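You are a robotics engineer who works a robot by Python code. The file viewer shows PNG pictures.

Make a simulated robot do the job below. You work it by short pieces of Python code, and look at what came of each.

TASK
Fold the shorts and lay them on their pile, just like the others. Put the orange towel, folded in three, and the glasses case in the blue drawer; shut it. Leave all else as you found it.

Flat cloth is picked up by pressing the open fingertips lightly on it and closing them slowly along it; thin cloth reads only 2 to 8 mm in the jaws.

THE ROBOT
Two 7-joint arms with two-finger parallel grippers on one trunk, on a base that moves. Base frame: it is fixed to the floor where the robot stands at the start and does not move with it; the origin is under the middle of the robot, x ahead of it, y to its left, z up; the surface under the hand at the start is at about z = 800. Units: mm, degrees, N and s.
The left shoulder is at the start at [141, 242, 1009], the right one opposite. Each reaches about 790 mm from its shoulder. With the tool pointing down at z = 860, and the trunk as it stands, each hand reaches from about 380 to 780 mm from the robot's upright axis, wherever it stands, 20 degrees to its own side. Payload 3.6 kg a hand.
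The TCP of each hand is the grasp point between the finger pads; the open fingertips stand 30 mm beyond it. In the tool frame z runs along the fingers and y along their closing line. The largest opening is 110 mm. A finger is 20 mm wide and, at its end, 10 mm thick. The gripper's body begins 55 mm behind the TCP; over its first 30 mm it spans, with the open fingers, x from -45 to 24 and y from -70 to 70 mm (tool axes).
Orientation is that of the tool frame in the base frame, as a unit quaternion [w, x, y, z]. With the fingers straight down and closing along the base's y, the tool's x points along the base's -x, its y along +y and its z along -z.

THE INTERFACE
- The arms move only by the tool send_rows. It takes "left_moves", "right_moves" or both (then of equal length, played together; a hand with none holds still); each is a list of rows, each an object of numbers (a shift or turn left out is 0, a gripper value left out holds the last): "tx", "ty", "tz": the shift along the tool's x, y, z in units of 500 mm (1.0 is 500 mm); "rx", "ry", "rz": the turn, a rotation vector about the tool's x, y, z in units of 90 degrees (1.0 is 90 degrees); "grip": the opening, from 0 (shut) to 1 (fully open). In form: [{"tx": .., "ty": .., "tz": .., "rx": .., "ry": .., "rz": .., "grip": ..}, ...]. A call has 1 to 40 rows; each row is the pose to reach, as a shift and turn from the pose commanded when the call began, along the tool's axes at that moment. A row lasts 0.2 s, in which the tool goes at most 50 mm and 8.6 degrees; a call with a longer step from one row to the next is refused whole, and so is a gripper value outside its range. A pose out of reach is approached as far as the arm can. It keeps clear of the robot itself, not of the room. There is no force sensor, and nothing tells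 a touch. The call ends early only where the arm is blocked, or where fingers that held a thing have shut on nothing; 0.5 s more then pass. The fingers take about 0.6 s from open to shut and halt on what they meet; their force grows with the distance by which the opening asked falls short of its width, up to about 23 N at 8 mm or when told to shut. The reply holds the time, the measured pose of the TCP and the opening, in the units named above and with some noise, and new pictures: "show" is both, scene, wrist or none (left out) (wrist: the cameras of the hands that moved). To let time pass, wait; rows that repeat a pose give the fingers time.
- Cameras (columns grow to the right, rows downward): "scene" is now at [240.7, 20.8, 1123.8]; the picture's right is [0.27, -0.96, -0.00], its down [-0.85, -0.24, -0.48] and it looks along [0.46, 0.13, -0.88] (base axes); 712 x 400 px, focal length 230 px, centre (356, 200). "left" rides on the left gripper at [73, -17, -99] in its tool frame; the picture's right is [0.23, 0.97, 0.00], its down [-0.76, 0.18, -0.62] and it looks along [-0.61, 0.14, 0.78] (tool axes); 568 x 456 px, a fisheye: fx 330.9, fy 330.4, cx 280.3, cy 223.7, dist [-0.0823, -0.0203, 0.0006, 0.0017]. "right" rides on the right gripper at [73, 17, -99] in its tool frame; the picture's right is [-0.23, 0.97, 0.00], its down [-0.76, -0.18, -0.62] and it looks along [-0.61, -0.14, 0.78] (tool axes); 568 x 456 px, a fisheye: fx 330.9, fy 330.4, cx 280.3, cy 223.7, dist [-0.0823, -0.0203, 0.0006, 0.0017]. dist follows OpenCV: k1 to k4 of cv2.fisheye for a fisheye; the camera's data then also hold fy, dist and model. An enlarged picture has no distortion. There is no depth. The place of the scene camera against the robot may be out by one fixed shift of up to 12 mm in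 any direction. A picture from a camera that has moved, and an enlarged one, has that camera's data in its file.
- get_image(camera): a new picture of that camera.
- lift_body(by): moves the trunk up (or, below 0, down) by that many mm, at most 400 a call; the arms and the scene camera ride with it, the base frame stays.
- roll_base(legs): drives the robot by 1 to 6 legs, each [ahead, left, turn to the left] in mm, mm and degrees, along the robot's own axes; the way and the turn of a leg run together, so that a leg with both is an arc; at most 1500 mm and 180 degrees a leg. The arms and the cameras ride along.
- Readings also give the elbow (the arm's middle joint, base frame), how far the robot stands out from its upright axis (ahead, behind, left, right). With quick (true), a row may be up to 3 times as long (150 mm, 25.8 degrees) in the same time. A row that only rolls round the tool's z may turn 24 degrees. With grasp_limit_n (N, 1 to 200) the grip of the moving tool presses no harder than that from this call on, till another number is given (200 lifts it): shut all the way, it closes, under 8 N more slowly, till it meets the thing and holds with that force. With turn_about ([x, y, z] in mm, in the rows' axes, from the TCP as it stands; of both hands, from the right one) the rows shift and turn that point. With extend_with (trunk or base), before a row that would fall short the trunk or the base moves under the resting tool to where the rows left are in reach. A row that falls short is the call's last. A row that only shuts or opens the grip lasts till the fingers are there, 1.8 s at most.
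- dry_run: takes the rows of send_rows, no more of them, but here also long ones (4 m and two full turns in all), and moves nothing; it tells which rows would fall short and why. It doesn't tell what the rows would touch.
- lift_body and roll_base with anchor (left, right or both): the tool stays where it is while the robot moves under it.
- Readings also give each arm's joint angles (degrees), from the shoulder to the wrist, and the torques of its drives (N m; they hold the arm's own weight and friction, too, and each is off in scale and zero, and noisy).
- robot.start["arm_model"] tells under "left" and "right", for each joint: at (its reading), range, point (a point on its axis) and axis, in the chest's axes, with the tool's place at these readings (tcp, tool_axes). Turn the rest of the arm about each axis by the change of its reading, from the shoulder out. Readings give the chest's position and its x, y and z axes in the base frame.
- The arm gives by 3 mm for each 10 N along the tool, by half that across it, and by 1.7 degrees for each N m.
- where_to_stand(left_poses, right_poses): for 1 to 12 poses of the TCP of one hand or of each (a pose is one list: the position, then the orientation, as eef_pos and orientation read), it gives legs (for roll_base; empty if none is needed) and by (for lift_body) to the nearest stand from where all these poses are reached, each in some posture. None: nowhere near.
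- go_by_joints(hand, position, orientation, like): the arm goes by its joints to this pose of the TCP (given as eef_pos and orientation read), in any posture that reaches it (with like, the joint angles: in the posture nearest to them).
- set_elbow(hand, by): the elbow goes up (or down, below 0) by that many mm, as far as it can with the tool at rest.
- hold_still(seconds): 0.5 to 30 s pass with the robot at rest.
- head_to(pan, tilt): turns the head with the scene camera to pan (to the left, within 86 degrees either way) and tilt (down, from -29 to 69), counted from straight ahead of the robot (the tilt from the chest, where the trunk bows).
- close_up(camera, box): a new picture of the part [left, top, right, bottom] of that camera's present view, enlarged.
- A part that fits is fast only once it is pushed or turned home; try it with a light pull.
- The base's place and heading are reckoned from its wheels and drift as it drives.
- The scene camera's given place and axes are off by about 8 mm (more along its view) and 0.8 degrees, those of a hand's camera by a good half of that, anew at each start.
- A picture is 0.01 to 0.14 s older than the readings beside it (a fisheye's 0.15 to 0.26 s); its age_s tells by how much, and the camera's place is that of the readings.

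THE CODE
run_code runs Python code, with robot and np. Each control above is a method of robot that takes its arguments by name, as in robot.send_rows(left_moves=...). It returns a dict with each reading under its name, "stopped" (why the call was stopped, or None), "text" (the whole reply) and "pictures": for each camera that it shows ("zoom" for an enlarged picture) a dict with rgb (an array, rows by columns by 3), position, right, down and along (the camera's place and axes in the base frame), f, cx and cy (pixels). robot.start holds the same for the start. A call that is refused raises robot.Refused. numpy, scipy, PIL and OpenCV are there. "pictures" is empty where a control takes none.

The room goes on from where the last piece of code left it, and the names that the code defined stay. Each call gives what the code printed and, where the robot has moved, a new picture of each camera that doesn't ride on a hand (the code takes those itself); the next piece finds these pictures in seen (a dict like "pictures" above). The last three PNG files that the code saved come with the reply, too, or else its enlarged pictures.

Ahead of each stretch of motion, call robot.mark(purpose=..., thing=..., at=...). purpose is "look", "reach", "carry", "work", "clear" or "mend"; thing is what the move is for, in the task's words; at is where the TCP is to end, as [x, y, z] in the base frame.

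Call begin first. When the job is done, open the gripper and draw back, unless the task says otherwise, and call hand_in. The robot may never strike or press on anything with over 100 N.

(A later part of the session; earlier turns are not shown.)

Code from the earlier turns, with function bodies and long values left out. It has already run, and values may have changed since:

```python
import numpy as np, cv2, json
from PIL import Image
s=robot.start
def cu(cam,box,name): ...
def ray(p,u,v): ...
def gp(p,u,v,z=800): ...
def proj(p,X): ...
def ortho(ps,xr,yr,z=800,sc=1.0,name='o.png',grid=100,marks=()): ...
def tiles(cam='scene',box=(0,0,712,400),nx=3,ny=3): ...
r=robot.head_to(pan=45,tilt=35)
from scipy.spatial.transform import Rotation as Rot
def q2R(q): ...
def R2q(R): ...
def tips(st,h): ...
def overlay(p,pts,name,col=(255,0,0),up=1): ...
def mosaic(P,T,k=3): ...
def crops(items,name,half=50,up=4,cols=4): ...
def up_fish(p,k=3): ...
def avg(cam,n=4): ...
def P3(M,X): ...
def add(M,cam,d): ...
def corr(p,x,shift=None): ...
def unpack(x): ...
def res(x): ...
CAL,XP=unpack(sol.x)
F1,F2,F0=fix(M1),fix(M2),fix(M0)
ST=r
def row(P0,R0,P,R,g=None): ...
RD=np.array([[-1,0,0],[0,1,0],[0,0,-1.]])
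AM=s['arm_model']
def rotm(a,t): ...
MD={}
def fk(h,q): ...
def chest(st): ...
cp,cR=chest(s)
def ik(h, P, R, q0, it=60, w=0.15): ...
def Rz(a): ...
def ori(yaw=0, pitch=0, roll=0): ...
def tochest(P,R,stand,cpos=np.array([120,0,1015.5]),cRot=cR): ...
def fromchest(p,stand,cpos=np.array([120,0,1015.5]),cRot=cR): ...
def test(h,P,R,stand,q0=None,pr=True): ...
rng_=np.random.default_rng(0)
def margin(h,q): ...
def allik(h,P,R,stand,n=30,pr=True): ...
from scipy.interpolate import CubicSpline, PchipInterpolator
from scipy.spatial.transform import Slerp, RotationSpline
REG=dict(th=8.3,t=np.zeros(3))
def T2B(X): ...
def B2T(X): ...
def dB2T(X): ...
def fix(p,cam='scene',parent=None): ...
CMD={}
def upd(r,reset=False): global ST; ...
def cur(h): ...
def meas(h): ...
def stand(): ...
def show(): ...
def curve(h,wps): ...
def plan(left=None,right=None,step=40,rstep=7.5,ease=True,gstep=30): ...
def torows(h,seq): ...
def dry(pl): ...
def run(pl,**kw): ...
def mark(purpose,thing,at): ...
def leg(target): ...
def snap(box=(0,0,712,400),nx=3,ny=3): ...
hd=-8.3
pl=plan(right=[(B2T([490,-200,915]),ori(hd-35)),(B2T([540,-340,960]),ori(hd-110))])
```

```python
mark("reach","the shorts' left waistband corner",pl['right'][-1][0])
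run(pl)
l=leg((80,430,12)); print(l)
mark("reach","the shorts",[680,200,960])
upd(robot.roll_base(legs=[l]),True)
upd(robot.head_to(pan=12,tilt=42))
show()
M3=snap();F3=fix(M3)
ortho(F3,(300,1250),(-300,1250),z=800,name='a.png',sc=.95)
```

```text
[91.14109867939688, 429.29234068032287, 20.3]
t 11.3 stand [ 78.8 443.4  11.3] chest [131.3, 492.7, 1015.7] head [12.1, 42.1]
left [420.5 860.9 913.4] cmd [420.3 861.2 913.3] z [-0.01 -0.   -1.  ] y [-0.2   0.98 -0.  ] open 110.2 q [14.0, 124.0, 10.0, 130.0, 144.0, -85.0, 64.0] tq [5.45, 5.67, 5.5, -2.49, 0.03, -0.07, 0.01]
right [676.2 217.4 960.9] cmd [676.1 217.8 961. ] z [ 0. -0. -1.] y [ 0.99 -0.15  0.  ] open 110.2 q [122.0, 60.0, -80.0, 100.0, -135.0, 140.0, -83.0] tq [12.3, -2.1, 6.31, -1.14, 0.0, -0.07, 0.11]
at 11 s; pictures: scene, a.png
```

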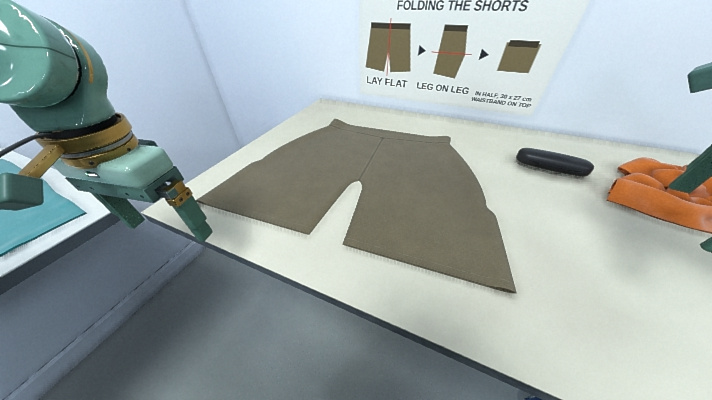

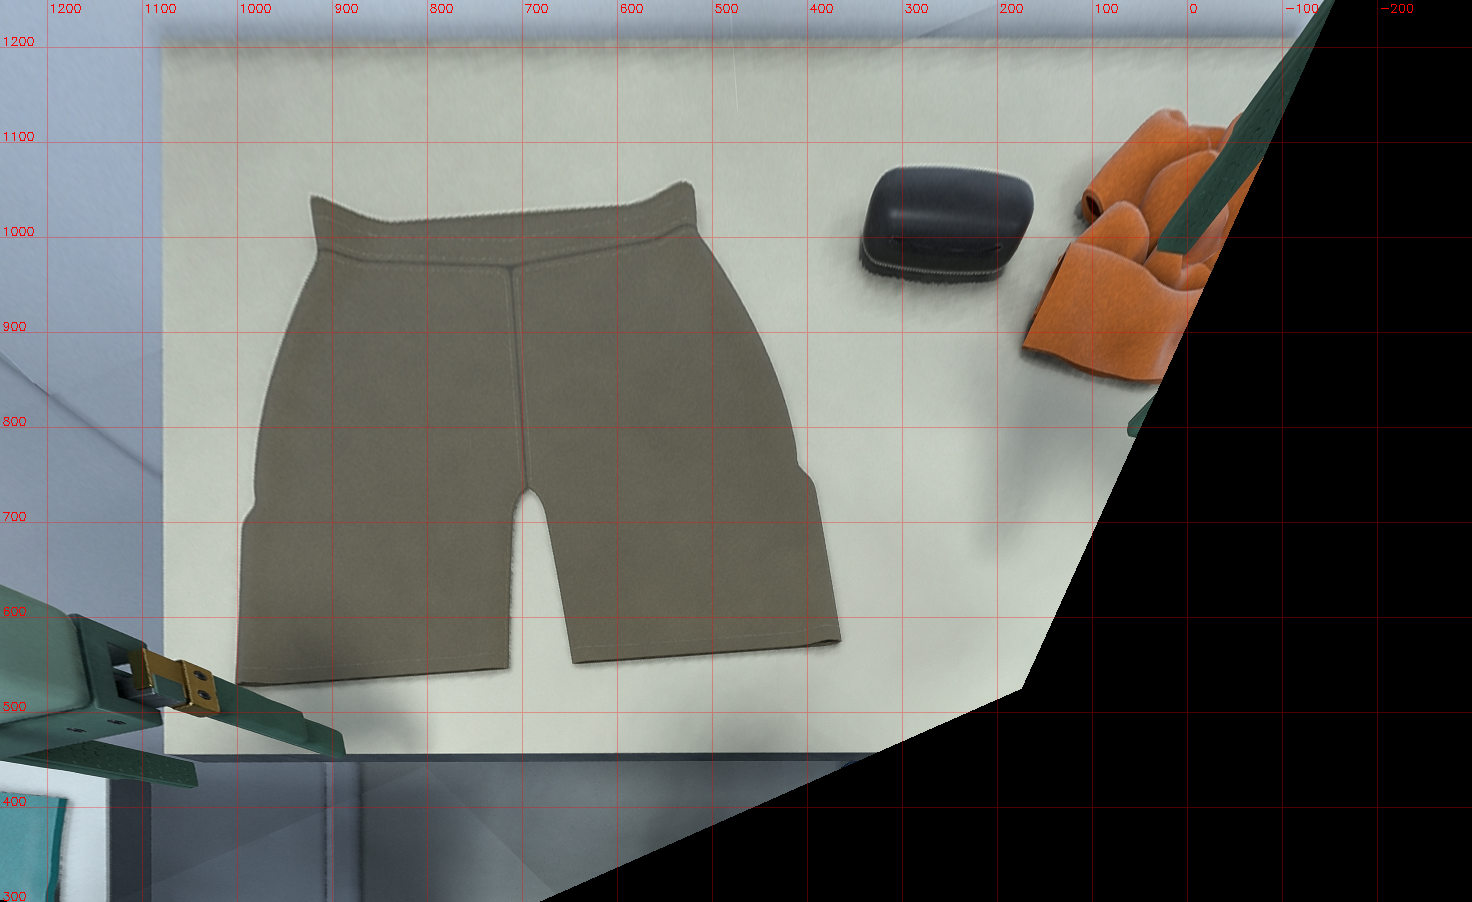

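```python
def tri(obs):
    A=np.zeros((3,3));b=np.zeros(3)
    for p,uv in obs:
        d=ray(p,*uv);Mx=np.eye(3)-np.outer(d,d);A+=Mx;b+=Mx@p['position']
    X=np.linalg.solve(A,b); return X,[float(np.linalg.norm(np.cross(X-p['position'],ray(p,*uv))).round(1)) for p,uv in obs]
def ouv(p,u,v,z): return proj(p,np.array([u,v,z],float))
print('cam',F3['position'],F1['position'])
print('wbL',tri([(F3,ouv(F3,1044,922,800)),(F1,ouv(F1,1037,930,802))]))
print('hemRi',tri([(F3,ouv(F3,552,647,800)),(F1,ouv(F1,546,634,802))]))
print('seam',tri([(F3,ouv(F3,968,712,800)),(F1,ouv(F1,963,700,802))]))
cu('scene',[315,105,465,165],'a.png')
A_=(170,760,30);B_=(170,530,30);C_=(170,400,0)
qr=ST['right_joint angles']
def oriF(yaw,pitch=0,roll=0): return ori(yaw,pitch,roll)@Rz(180)
for P,R,st in [([800,735,960],oriF(50),A_),([900,800,920],oriF(20,5),A_),([985,885,828],oriF(2,12),A_),([990,810,930],oriF(4,20,10),A_),([1000,575,845],oriF(6,15,30),B_),([990,500,900],oriF(6,15,30),B_)]:
    qr=test('right',P,R,st,qr)
ql=[113,9,-91,109,127,-107,109]
for P,R,st in [([565,980,828],ori(2),A_),([600,925,950],ori(4),A_),([620,690,950],ori(4),B_),([620,690,950],ori(4),C_),([600,520,930],ori(7,0,15),C_),([600,430,845],ori(8,0,30),C_),([600,360,870],ori(8,0,30),C_)]:
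    ql=test('left',P,R,st,ql)
```

```text
cam [ 328.98  516.37 1142.05] [ 264.48  -15.35 1153.84]
wbL (array([1019.79,  908.52,  810.7 ]), [0.8, 0.8])
hemRi (array([553.72, 648.89, 794.63]), [1.5, 1.5])
seam (array([977.66, 714.97, 794.72]), [0.1, 0.1])
right [800 735 960] q [ 137.   60. -100.  100. -119.  126.  -24.] err 0.0 0.0 elb [ 679.  479. 1087.] wr [ 800.  735. 1150.]
right [900 800 920] q [ 129.   44. -103.   74. -116.  110.    3.] err 0.0 0.0 elb [ 710.  565. 1082.] wr [ 884.  794. 1109.]
right [985 885 828] q [ 113.   17. -103.   28. -113.   93.   11.] err 0.0 0.0 elb [ 707.  719. 1021.] wr [ 946.  884. 1014.]
right [990 810 930] q [ 124.   42.  -98.   60. -115.   90.   16.] err 0.0 0.0 elb [ 716.  580. 1067.] wr [ 929.  773. 1106.]
right [1000  575  845] q [106.  46. -83.  53. -95.  77.   0.] err 0.0 0.0 elb [718. 330. 998.] wr [ 968.  476. 1004.]
right [990 500 900] q [112.  57. -82.  60. -98.  86.  -5.] err 0.0 0.0 elb [ 701.  273. 1019.] wr [ 958.  401. 1059.]
left [565 980 828] q [ 116.   13.  -95.  108.  127. -103.   99.] err 0.0 0.0 elb [ 417. 1228. 1041.] wr [ 565.  980. 1018.]
left [600 925 950] q [ 130.    1.  -87.   90.  147. -113.  102.] err 0.0 0.0 elb [ 436. 1162. 1117.] wr [ 600.  925. 1140.]
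left [620 690 950] q [ 129.   -2.  -87.   84.  147. -116.  100.] err 0.0 0.0 elb [ 444.  918. 1110.] wr [ 620.  690. 1140.]
left [620 690 950] q [ 139.   66.  -97.  122.  154. -124.  105.] err 0.0 0.0 elb [ 446.  914. 1081.] wr [ 620.  690. 1140.]
left [600 520 930] q [ 145.   25. -107.  118.  154. -111.  127.] err 0.0 0.0 elb [ 554.  750. 1170.] wr [ 606.  471. 1114.]
left [600 430 845] q [ 135.   -3. -114.  100.  155. -113.  136.] err 0.0 0.0 elb [ 594.  598. 1131.] wr [ 613.  336. 1010.]
left [600 360 870] q [ 135.  -14. -110.   84.  164. -122.  138.] err 1.2 0.4 elb [ 580.  539. 1126.] wr [ 613.  266. 1035.]
at 11 s; pictures: a.png
```

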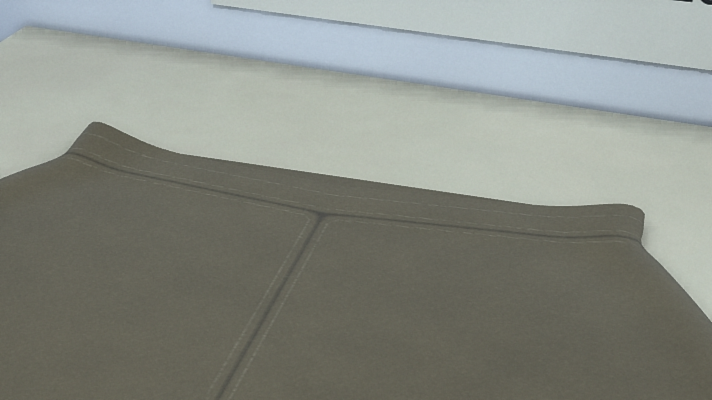

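```python
def equiv(P,R,st):
    # the pose now that becomes (P,R) once the robot is at stand st
    c=stand(); Z=Rz(c[2]-st[2]); return Z@(np.array(P,float)-[st[0],st[1],0])+[c[0],c[1],0],Z@R
def goj(h,P,R,like=None):
    kw={} if like is None else dict(like=[float(a) for a in like])
    return upd(robot.go_by_joints(hand=h,position=[float(a) for a in T2B(P)],orientation=R2q(Rz(REG['th'])@R),**kw),h)
P,R=equiv([570,985,930],ori(2),A_)
ql=test('left',[570,985,930],ori(2),A_,[116,13,-95,108,127,-103,99])
mark("reach","the shorts' left hem corner",[570,985,930])
goj('left',P,R,ql)
show()
upd(robot.roll_base(legs=[leg(A_)]),True)
upd(robot.head_to(pan=-10,tilt=45))
show()
M4=snap();F4=fix(M4)
ortho(F4,(300,1250),(100,1250),z=800,name='a.png',sc=1)
```

```text
left [570 985 930] q [ 129.   13.  -90.  103.  144. -109.   97.] err 0.0 0.0 elb [ 402. 1221. 1111.] wr [ 570.  985. 1120.]
t 15.6 stand [ 78.8 443.4  11.3] chest [131.4, 492.5, 1015.8] head [12.0, 42.1]
left [530.1 528.8 930.1] cmd [530.1 528.8 930.1] z [ 0. -0. -1.] y [ 0.29  0.96 -0.  ] open 110.2 q [130.0, 13.0, -91.0, 104.0, 144.0, -107.0, 97.0] tq [11.43, 1.06, 7.21, -1.63, 0.07, -0.03, 0.05]
right [676.2 217.3 960.8] cmd [676.1 217.8 961. ] z [ 0. -0. -1.] y [ 0.99 -0.15  0.  ] open 110.2 q [122.0, 60.0, -80.0, 100.0, -135.0, 140.0, -83.0] tq [11.98, -2.0, 6.43, -1.16, 0.06, -0.06, 0.1]
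t 20.9 stand [169.6 769.3  30.1] chest [157.7, 861.9, 1015.7] head [-9.9, 44.9]
left [572.4 992.3 929.9] cmd [572.3 992.4 930. ] z [ 0. -0. -1.] y [-0.04  1.   -0.  ] open 110.2 q [130.0, 13.0, -91.0, 104.0, 144.0, -107.0, 97.0] tq [11.04, 0.88, 6.99, -1.8, 0.02, -0.07, 0.03]
right [811.2 745.3 960.6] cmd [811.1 745.5 960.8] z [ 0. -0. -1.] y [0.98 0.18 0.  ] open 110.2 q [122.0, 60.0, -80.0, 100.0, -135.0, 140.0, -83.0] tq [11.86, -2.32, 6.55, -1.24, 0.0, -0.09, 0.07]
at 21 s; pictures: scene, a.png
```

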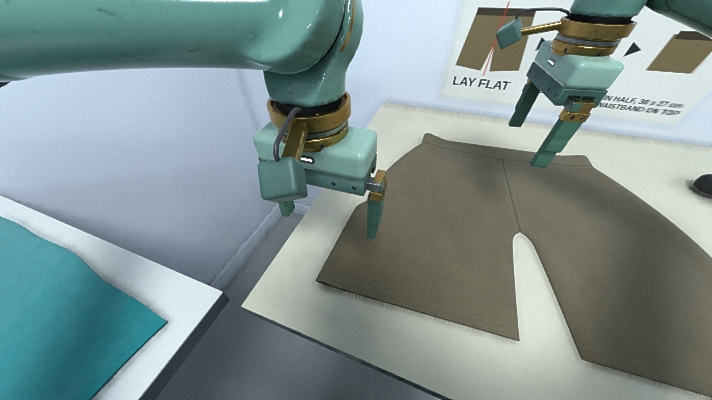

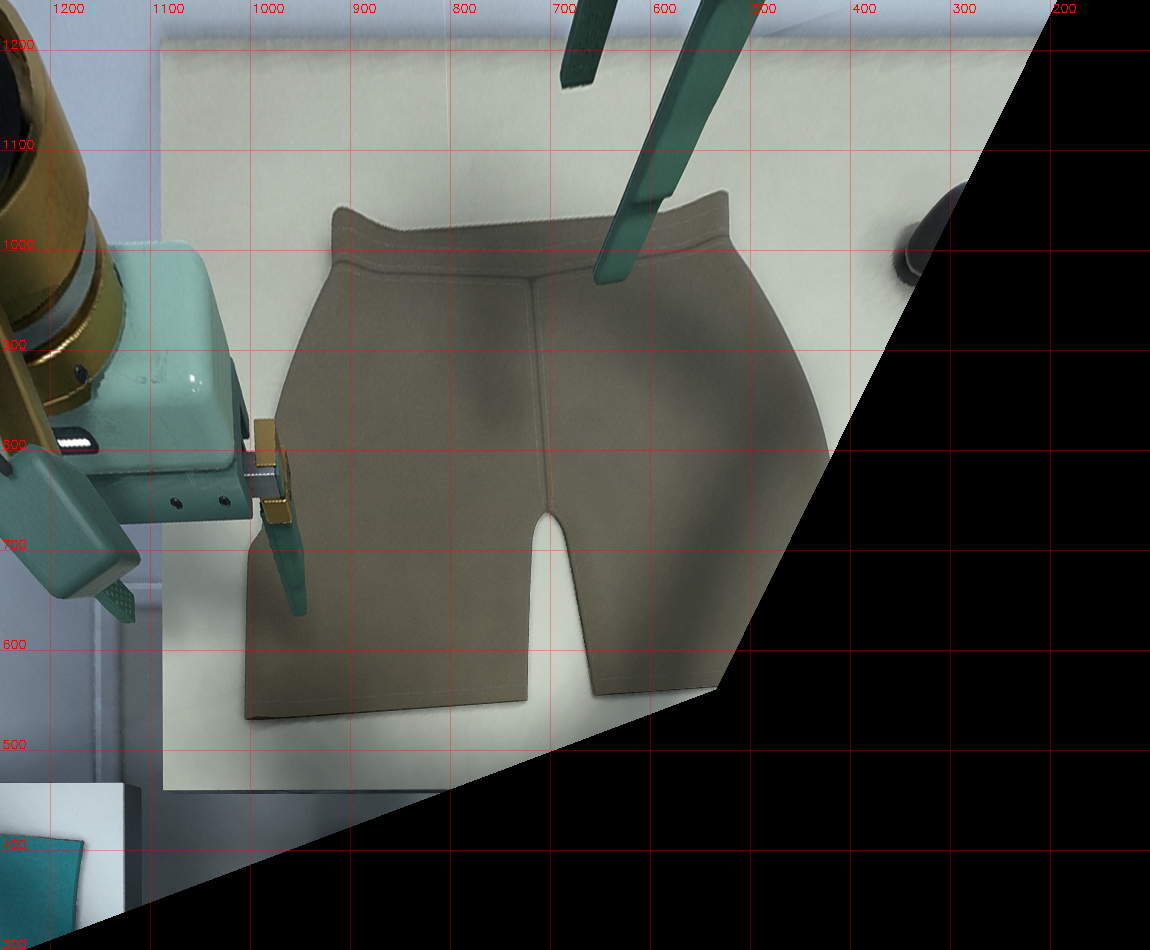

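```python
def tcp(tip,R): return np.array(tip,float)-30*R[:,2]
def tipof(h,m=False):
    P,R=(meas(h) if m else cur(h)[:2]); return P+30*R[:,2]
def hand(cam,n=2):
    return fix(up_fish(avg(cam,n),2),cam)
HLa=hand('left')
RR=oriF(2,12);RL=ori(2)
pl=plan(left=[([570,988,900],RL,80),(tcp([566,984,835],RL),RL,50)],right=[([905,830,925],oriF(40,6),80),(tcp([983,897,840],RR),RR,50)])
d=dry(pl)
if 'every row' in d['text']:
    mark("reach","the shorts' left waistband and hem corners",pl['right'][-1][0])
    run(pl); show()
    HLb=hand('left');HRb=hand('right')
    o1=ortho(HLa,(450,700),(870,1120),z=803,name=None,sc=2,grid=0)
    ortho(HLb,(450,700),(870,1120),z=803,name='a.png',sc=3,grid=25,marks=[(566,984+25),(566,984-25)])
    ortho(HRb,(870,1120),(770,1020),z=805,name='b.png',sc=3,grid=25,marks=[(983,897+25),(983,897-25)])
    ortho(HLa,(450,700),(870,1120),z=803,name='c.png',sc=3,grid=25)
```

```text
15 rows: every row is in reach
t 24.7 stand [169.6 769.3  30.1] chest [157.8, 862.1, 1015.7] head [-9.9, 44.9]
left [565.8 983.8 864.9] cmd [566. 984. 865.] z [-0.  0. -1.] y [-0.03  1.    0.  ] open 49.7 q [123.0, 12.0, -95.0, 108.0, 133.0, -101.0, 98.0] tq [11.57, 0.32, 7.33, -1.22, 0.04, -0.07, 0.02]
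right [977.1 896.6 868.7] cmd [976.8 896.8 869.3] z [ 0.21  0.01 -0.98] y [ 0.03 -1.    0.  ] open 50.0 q [111.0, 22.0, -79.0, 40.0, -142.0, 109.0, 10.0] tq [19.12, -0.65, 4.12, 0.77, -0.12, -0.23, 0.06]
at 25 s; pictures: scene, a.png, b.png, c.png
```

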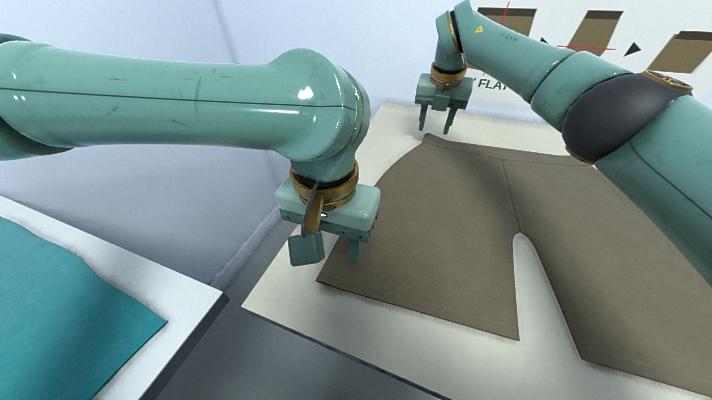

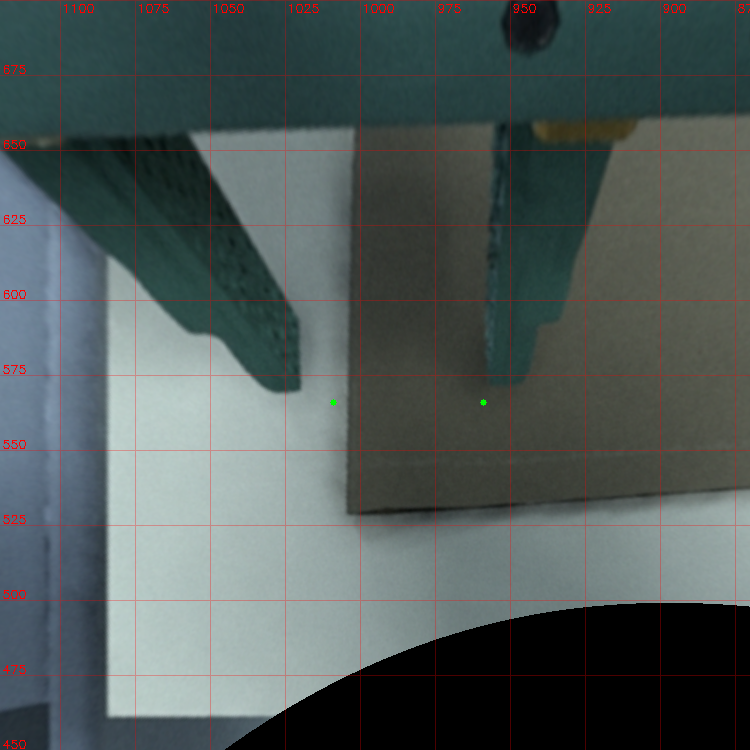

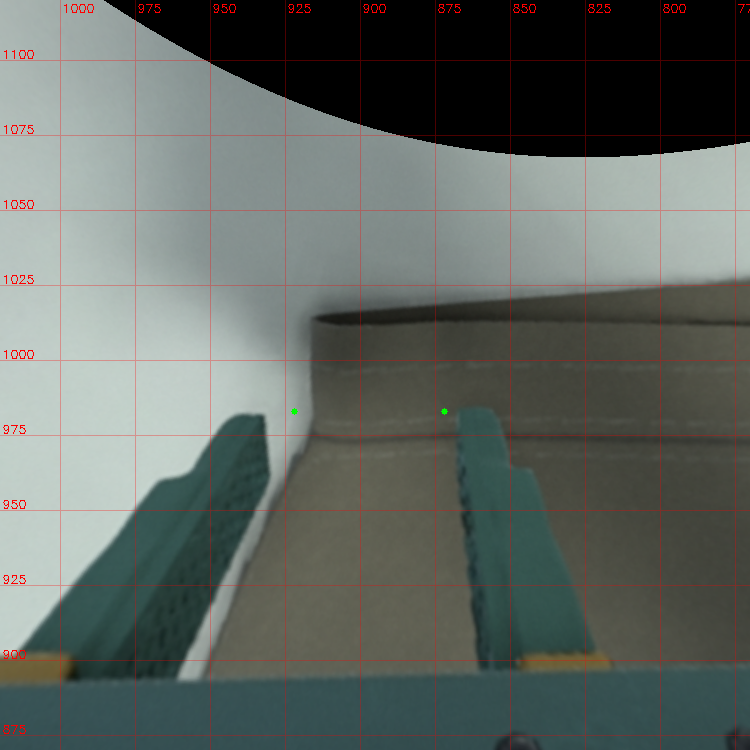

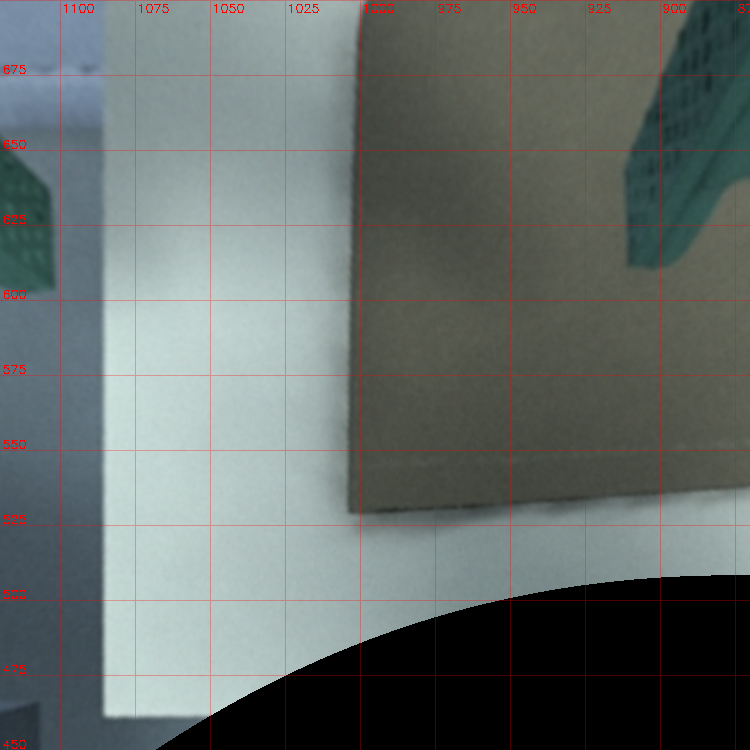

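```python
def jz(h,st=None):
    st=st or ST; p,R,pts,axs=fk(h,st[h+'_joint angles']); cp_,cR_=chest(st)
    return (np.cross(axs,p+30*R[:,2]-pts)@cR_.T)[:,2]/1000
def tq(h,n=3):
    L=[ST[h+'_joint torques']]
    return np.mean(L,0)
def fz(h,t0):
    j=jz(h); return float(-(np.array(ST[h+'_joint torques'])-t0)@j/(j@j))
def touch(goals,z0,zmin,fmax=4.0,dz=2.0):
    # goals: {hand:(u,v,R,g)}; fingertip centre goes to z0, then down until a light touch
    z=dict(z0); t0={h:np.array(ST[h+'_joint torques']) for h in goals}; done={}
    while len(done)<len(goals):
        for h in goals:
            if h not in done: z[h]-=dz
        run({h:[(tcp([g[0],g[1],z[h]],g[2]),g[2],g[3])] for h,g in goals.items() if h not in done})
        for h in goals:
            if h in done: continue
            f=fz(h,t0[h]); lag=tipof(h,True)[2]-z[h]
            print(h,'z',z[h],'lag',round(lag,1),'F',round(f,1))
            if f>fmax or z[h]<=zmin[h]: done[h]=z[h]
    return done
RR=oriF(2,14)
pl=plan(left=[(tcp([563,984,807],RL),RL,50)],right=[(tcp([992,896,809],RR),RR,50)],step=15)
d=dry(pl)
if 'every row' in d['text']:
    mark("reach","the shorts' left waistband and hem corners",tcp([992,896,802],RR))
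    run(pl); show()
    zz=touch({'left':(563,984,RL,50),'right':(992,896,RR,50)},{'left':807,'right':809},{'left':795,'right':795})
    show()
    HLb=hand('left');HRb=hand('right')
    Image.fromarray(np.hstack([HLb['rgb'],HRb['rgb']])[::1,::1]).resize((1704,684)).save('a.png')
```

```text
4 rows: every row is in reach
t 25.9 stand [169.6 769.3  30.1] chest [157.6, 862.0, 1015.8] head [-9.9, 44.9]
left [563.1 983.7 836.8] cmd [563. 984. 837.] z [-0.  0. -1.] y [-0.03  1.    0.  ] open 49.7 q [120.0, 12.0, -97.0, 110.0, 128.0, -99.0, 99.0] tq [10.79, 0.08, 7.1, -0.77, -0.07, -0.01, 0.06]
right [984.5 895.5 837.9] cmd [984.7 895.7 838.1] z [ 0.24  0.01 -0.97] y [ 0.03 -1.   -0.  ] open 50.0 q [107.0, 22.0, -78.0, 40.0, -142.0, 103.0, 13.0] tq [18.86, 0.06, 4.11, 0.58, -0.18, -0.24, 0.03]
left z 805.0 lag -0.1 F -1.0
right z 807.0 lag -0.5 F 0.1
left z 803.0 lag 0.1 F -0.1
right z 805.0 lag -0.1 F 0.3
left z 801.0 lag 0.0 F 0.1
right z 803.0 lag 0.2 F 1.1
left z 799.0 lag 1.6 F 2.0
right z 801.0 lag 0.8 F 1.8
left z 797.0 lag 3.1 F 5.8
right z 799.0 lag 2.3 F 5.8
t 28.7 stand [169.6 769.3  30.1] chest [156.8, 861.7, 1016.1] head [-9.9, 44.9]
left [563.1 983.7 830.1] cmd [563. 984. 827.] z [-0.   -0.01 -1.  ] y [-0.03  1.   -0.01] open 49.3 q [119.0, 12.0, -97.0, 110.0, 127.0, -98.0, 98.0] tq [9.06, 0.18, 5.21, -0.75, -0.16, -0.04, 0.0]
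right [984.3 895.9 830.4] cmd [984.7 895.7 828.1] z [ 0.24  0.01 -0.97] y [ 0.03 -1.    0.  ] open 50.0 q [106.0, 22.0, -78.0, 39.0, -142.0, 102.0, 13.0] tq [15.21, -0.79, 3.01, 0.05, 0.12, -0.1, 0.09]
at 29 s; pictures: scene, a.png
```

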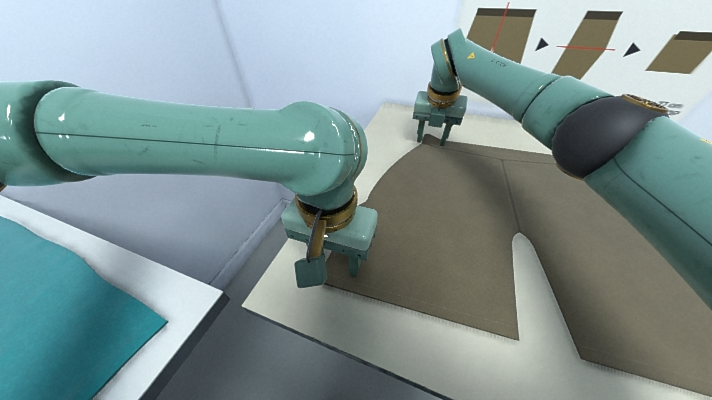

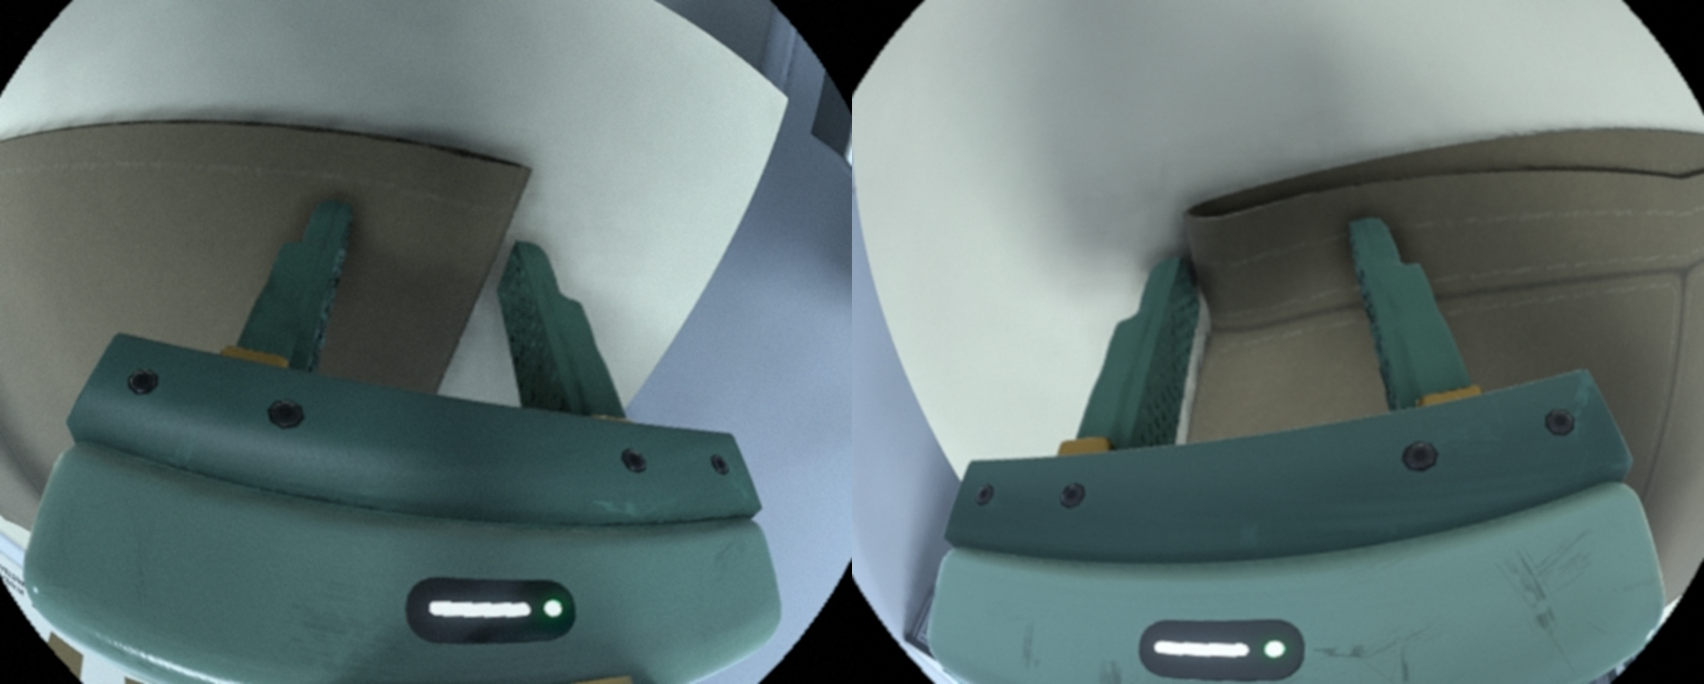

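```python
def hands(name='a.png'):
    global HLb,HRb
    HLb=hand('left');HRb=hand('right')
    Image.fromarray(np.hstack([HLb['rgb'],HRb['rgb']])).resize((1704,684)).save(name)
def close(hs,n=8):
    return run({h:[(cur(h)[0],cur(h)[1],g) for g in np.linspace(cur(h)[2],0,n+1)[1:]] for h in hs})
mark("work","pinch the shorts' left edge",cur('right')[0])
close(['left','right']); show(); hands()
```

```text
t 36.7 stand [169.6 769.3  30.1] chest [156.7, 861.4, 1016.0] head [-9.9, 44.9]
left [563.2 982.8 830.6] cmd [563. 984. 827.] z [-0. -0. -1.] y [-0.04  1.   -0.  ] open 4.3 q [119.0, 12.0, -97.0, 110.0, 127.0, -98.0, 99.0] tq [9.42, 0.42, 4.51, -0.59, 0.0, -0.31, 0.02]
right [983.9 895.6 830.9] cmd [984.7 895.7 828.1] z [ 0.24  0.01 -0.97] y [ 0.04 -1.    0.  ] open 8.3 q [106.0, 22.0, -78.0, 40.0, -142.0, 102.0, 13.0] tq [15.97, -0.08, 3.45, 0.27, -0.22, -0.51, 0.08]
at 37 s; pictures: scene, a.png
```

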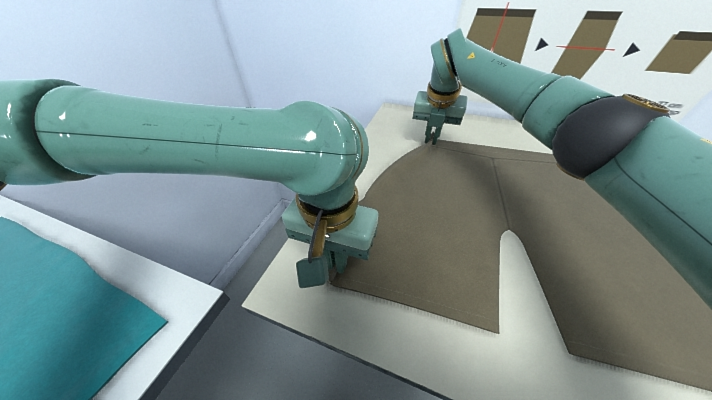

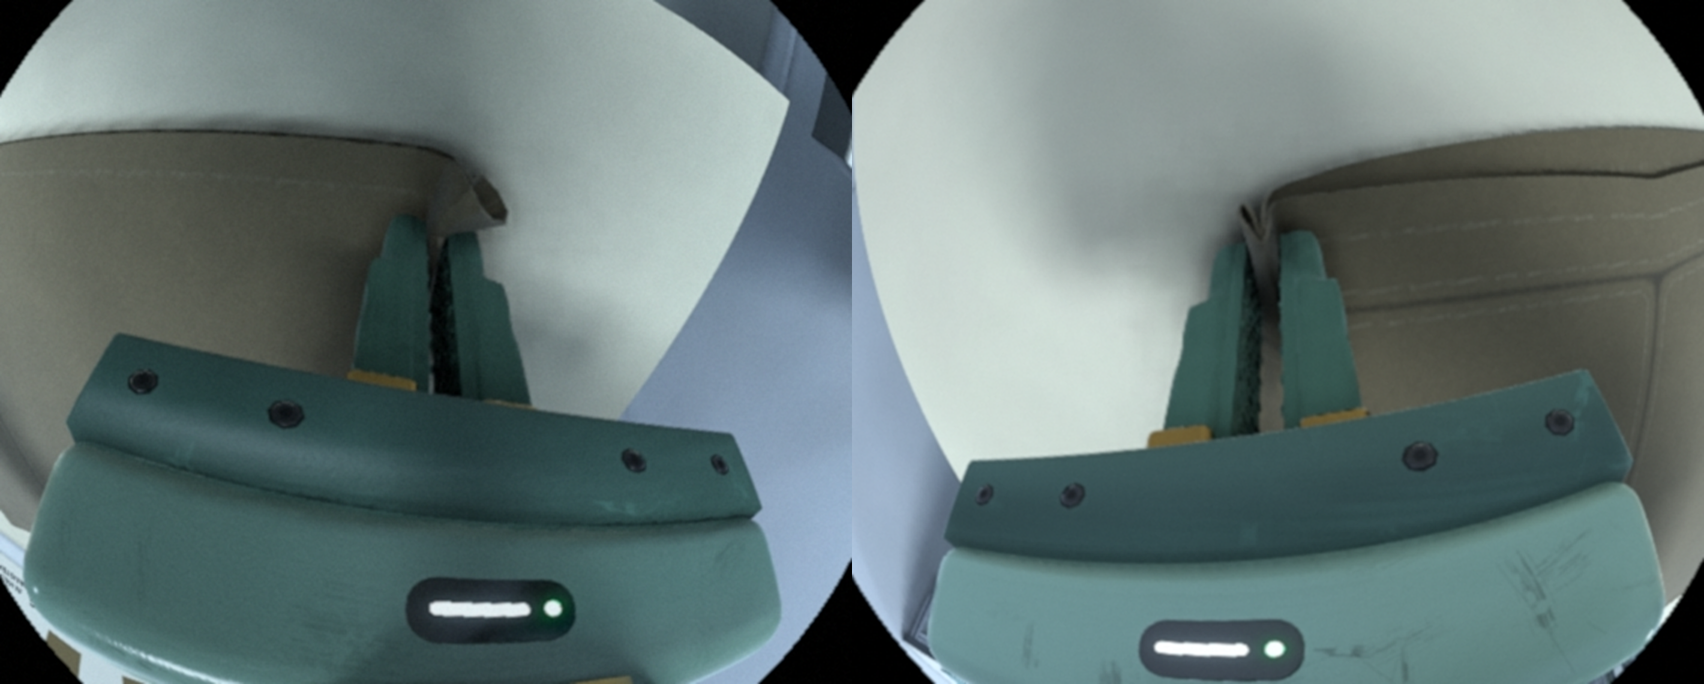

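```python
M5=snap();F5=fix(M5)
ortho(F5,(450,1150),(450,1150),z=803,name='b.png',sc=1.2,grid=50)
Rr1=oriF(3,16,3);Rr2=oriF(4,20,8)
pl=plan(left=[(tcp([566,975,850],RL),RL),(tcp([575,930,925],ori(3)),ori(3))],right=[(tcp([992,885,845],Rr1),Rr1),(tcp([992,825,905],Rr2),Rr2)],step=25)
d=dry(pl)
if 'every row' in d['text']:
    mark("work","fold the shorts leg on leg",pl['right'][-1][0])
    run(pl); show(); hands()
```

```text
7 rows: every row is in reach
t 38.6 stand [169.6 769.3  30.1] chest [157.5, 861.9, 1015.8] head [-9.9, 44.9]
left [575.2 930.  955.2] cmd [575. 930. 955.] z [-0.  0. -1.] y [-0.05  1.    0.  ] open 4.3 q [136.0, 3.0, -90.0, 98.0, 150.0, -106.0, 100.0] tq [10.18, 1.59, 6.71, -2.32, 0.01, -0.01, -0.01]
right [981.6 819.2 933.4] cmd [982.2 820.1 932.9] z [ 0.33  0.16 -0.93] y [ 0.12 -0.98 -0.13] open 6.5 q [112.0, 43.0, -74.0, 66.0, -139.0, 106.0, 12.0] tq [16.71, -0.54, 6.17, 0.45, -0.31, -0.45, 0.01]
at 39 s; pictures: scene, b.png, a.png
```

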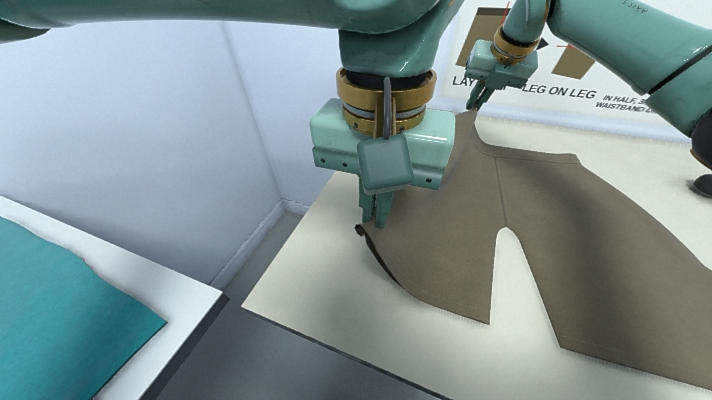

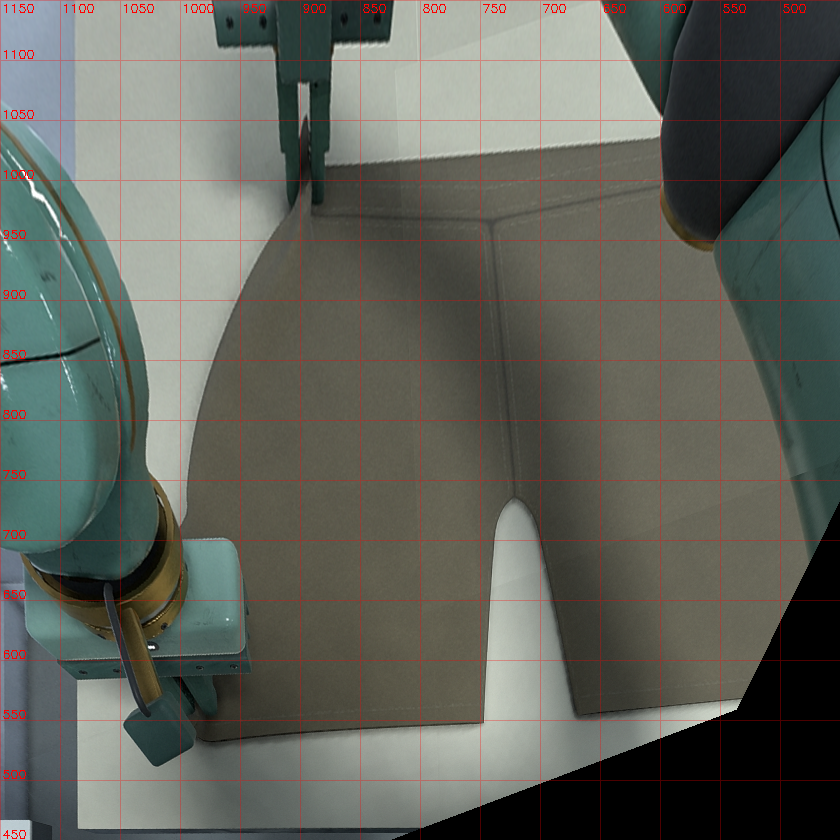

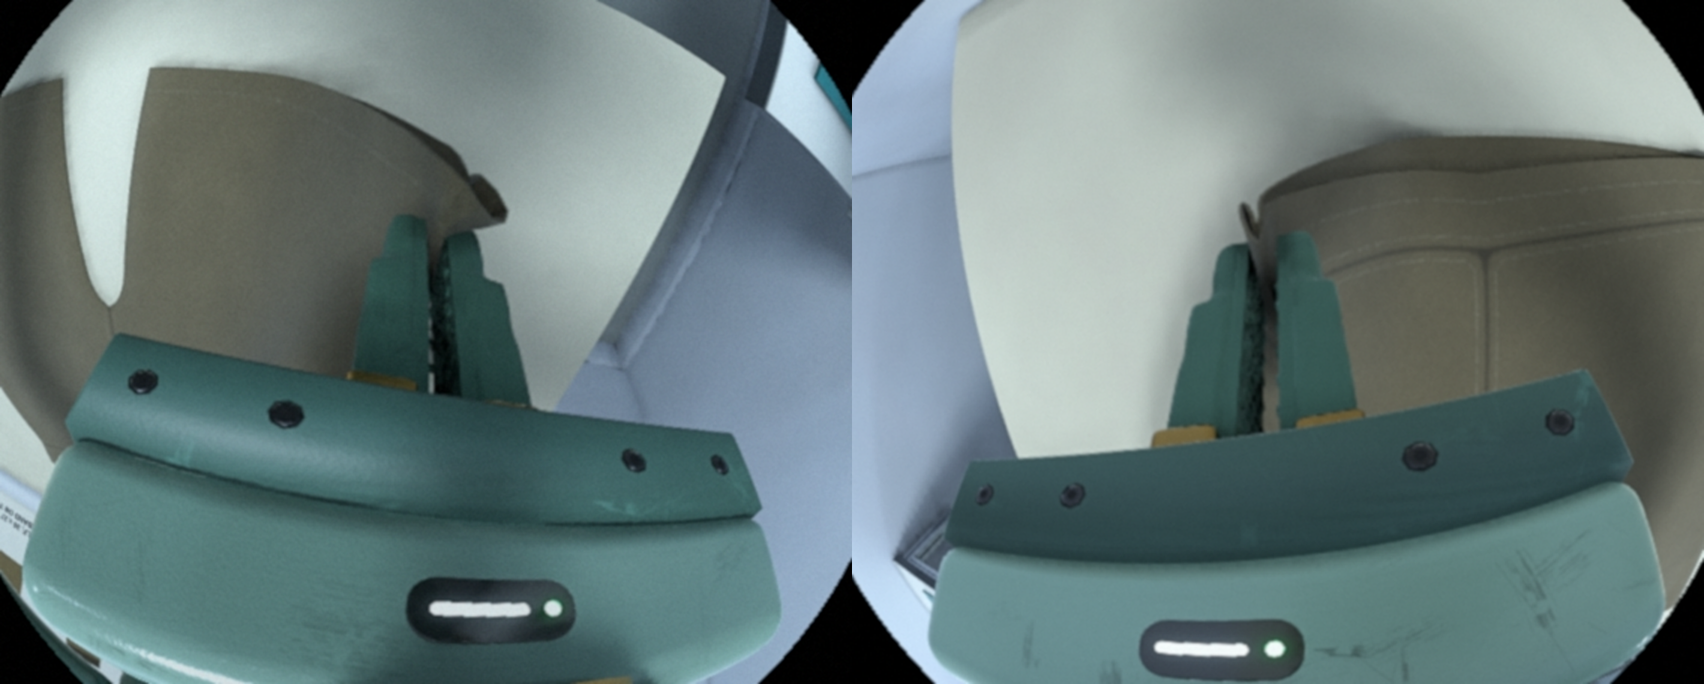

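```python
st=stand()
mark("work","fold the shorts leg on leg",cur('right')[0]+[0,-180,0])
upd(robot.roll_base(legs=[leg((st[0]+3,st[1]-180,st[2]))]),True)
show(); hands()
M5=snap();F5=fix(M5)
ortho(F5,(430,1230),(250,1150),z=803,name='b.png',sc=1.2,grid=50)
ortho(HRb,(850,1100),(470,830),z=803,name='c.png',sc=3,grid=25)
```

```text
t 41.0 stand [177.7 589.   30.3] chest [187.7, 683.1, 1015.8] head [-9.9, 44.9]
left [579.  749.6 955. ] cmd [579.  749.6 955. ] z [-0.  0. -1.] y [-0.05  1.    0.  ] open 4.3 q [136.0, 3.0, -90.0, 98.0, 149.0, -106.0, 100.0] tq [10.09, 1.92, 6.87, -2.17, 0.08, -0.07, 0.03]
right [985.7 639.4 932.8] cmd [985.7 639.4 932.8] z [ 0.33  0.16 -0.93] y [ 0.12 -0.98 -0.13] open 6.5 q [112.0, 43.0, -74.0, 66.0, -139.0, 106.0, 12.0] tq [16.59, -0.43, 6.25, 0.18, -0.35, -0.54, 0.05]
at 41 s; pictures: scene, a.png, b.png, c.png
```

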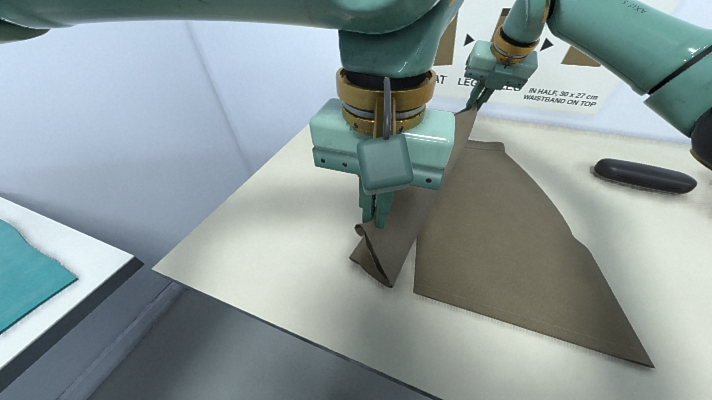

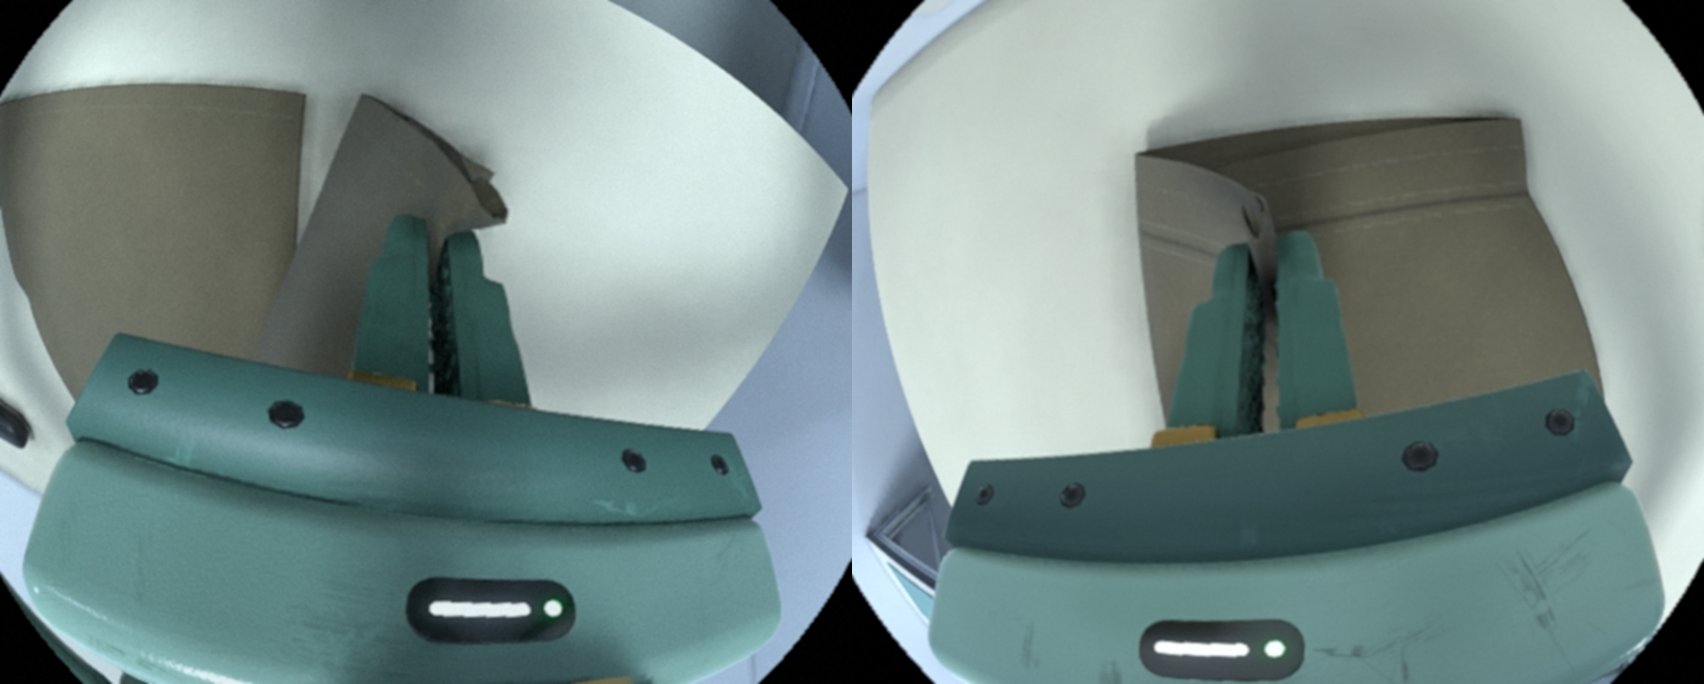

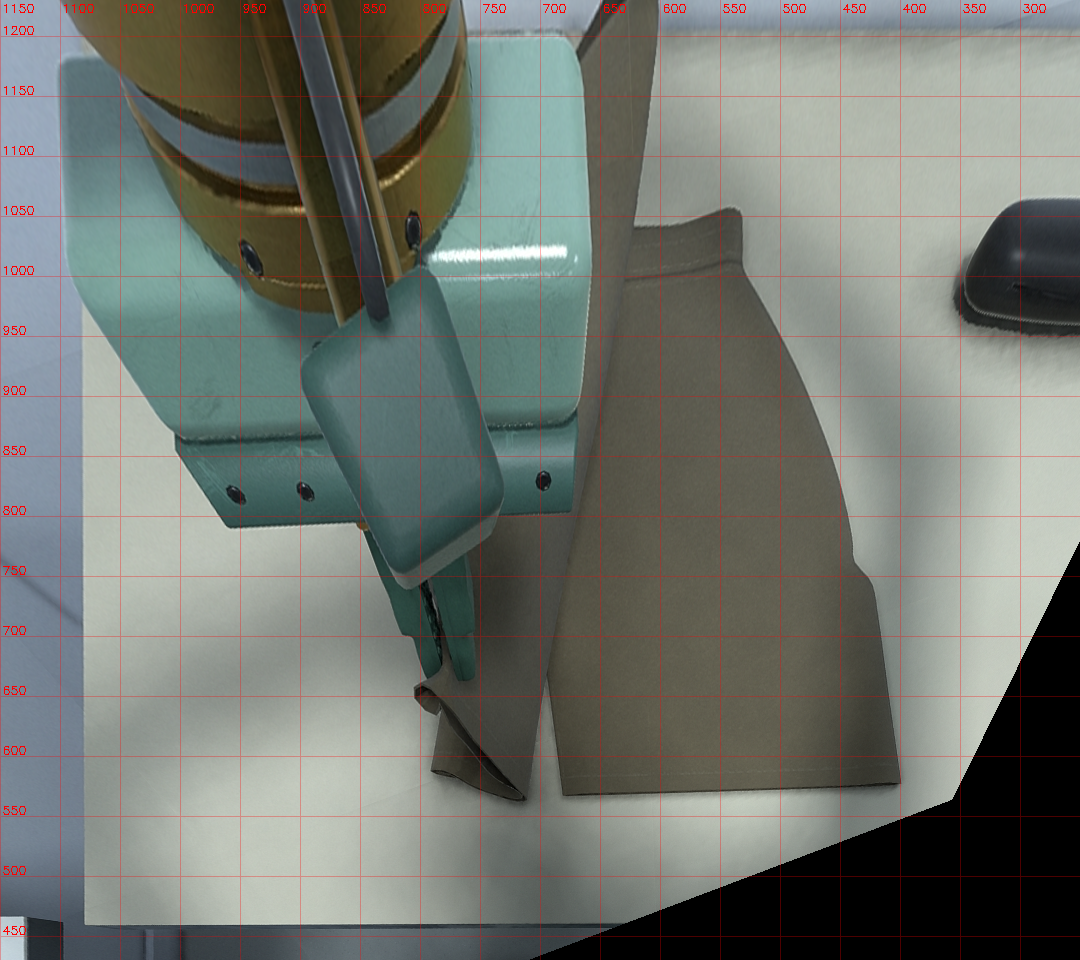

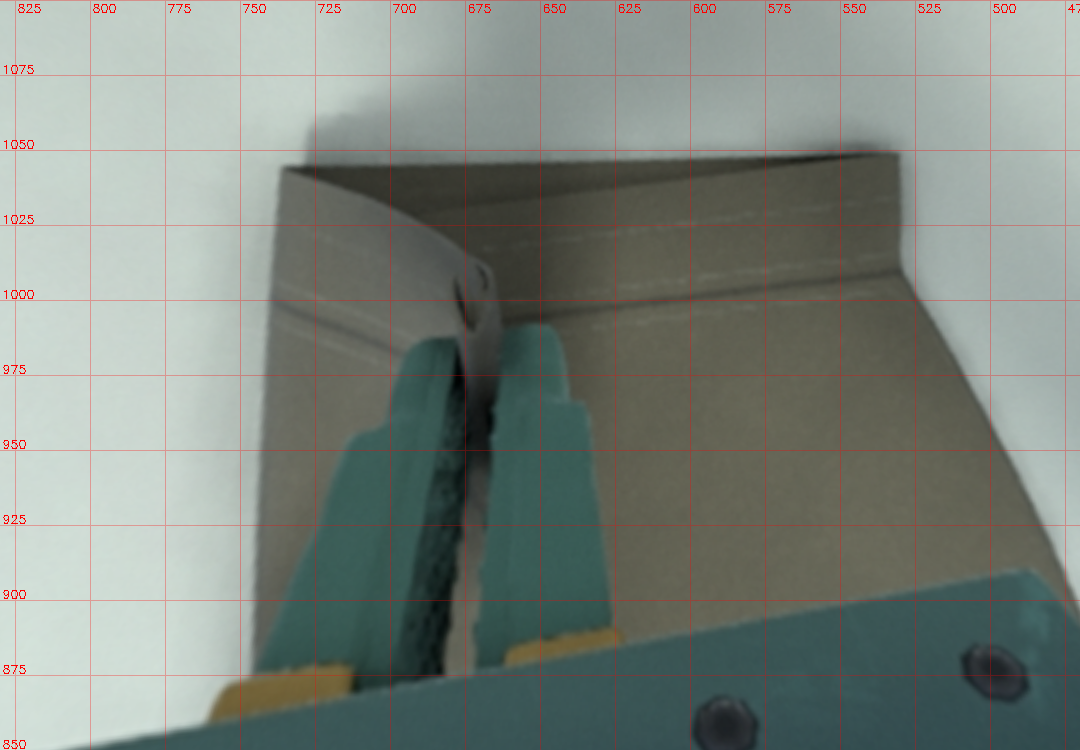

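```python
Rr3=oriF(3,18,20);Rr4=oriF(3,18,32)
pl=plan(left=[(tcp([612,715,918],ori(4)),ori(4)),(tcp([632,680,900],ori(4)),ori(4))],right=[(tcp([1016,610,870],Rr3),Rr3),(tcp([1027,578,822],Rr4),Rr4)],step=20,rstep=6)
d=dry(pl)
if 'every row' in d['text']:
    mark("work","lay the shorts' waistband corner on the other",pl['right'][-1][0])
    run(pl); show(); hands()
    ortho(HRb,(850,1100),(470,830),z=806,name='c.png',sc=3,grid=25)
```

```text
8 rows: every row is in reach
t 43.4 stand [177.7 589.   30.3] chest [187.5, 683.1, 1015.8] head [-9.9, 44.9]
left [631.9 679.5 930.2] cmd [632. 680. 930.] z [ 0.  0. -1.] y [-0.07  1.    0.  ] open 4.3 q [133.0, -14.0, -92.0, 78.0, 147.0, -106.0, 98.0] tq [10.4, 3.0, 6.76, -1.9, -0.06, -0.02, 0.03]
right [1020.2  561.3  846.4] cmd [1020.   561.7  846.2] z [ 0.23  0.55 -0.8 ] y [ 0.21 -0.84 -0.51] open 6.5 q [91.0, 54.0, -55.0, 58.0, -112.0, 84.0, -6.0] tq [15.21, 2.97, 5.58, 1.19, 0.27, -0.44, 0.02]
at 44 s; pictures: scene, a.png, c.png
```

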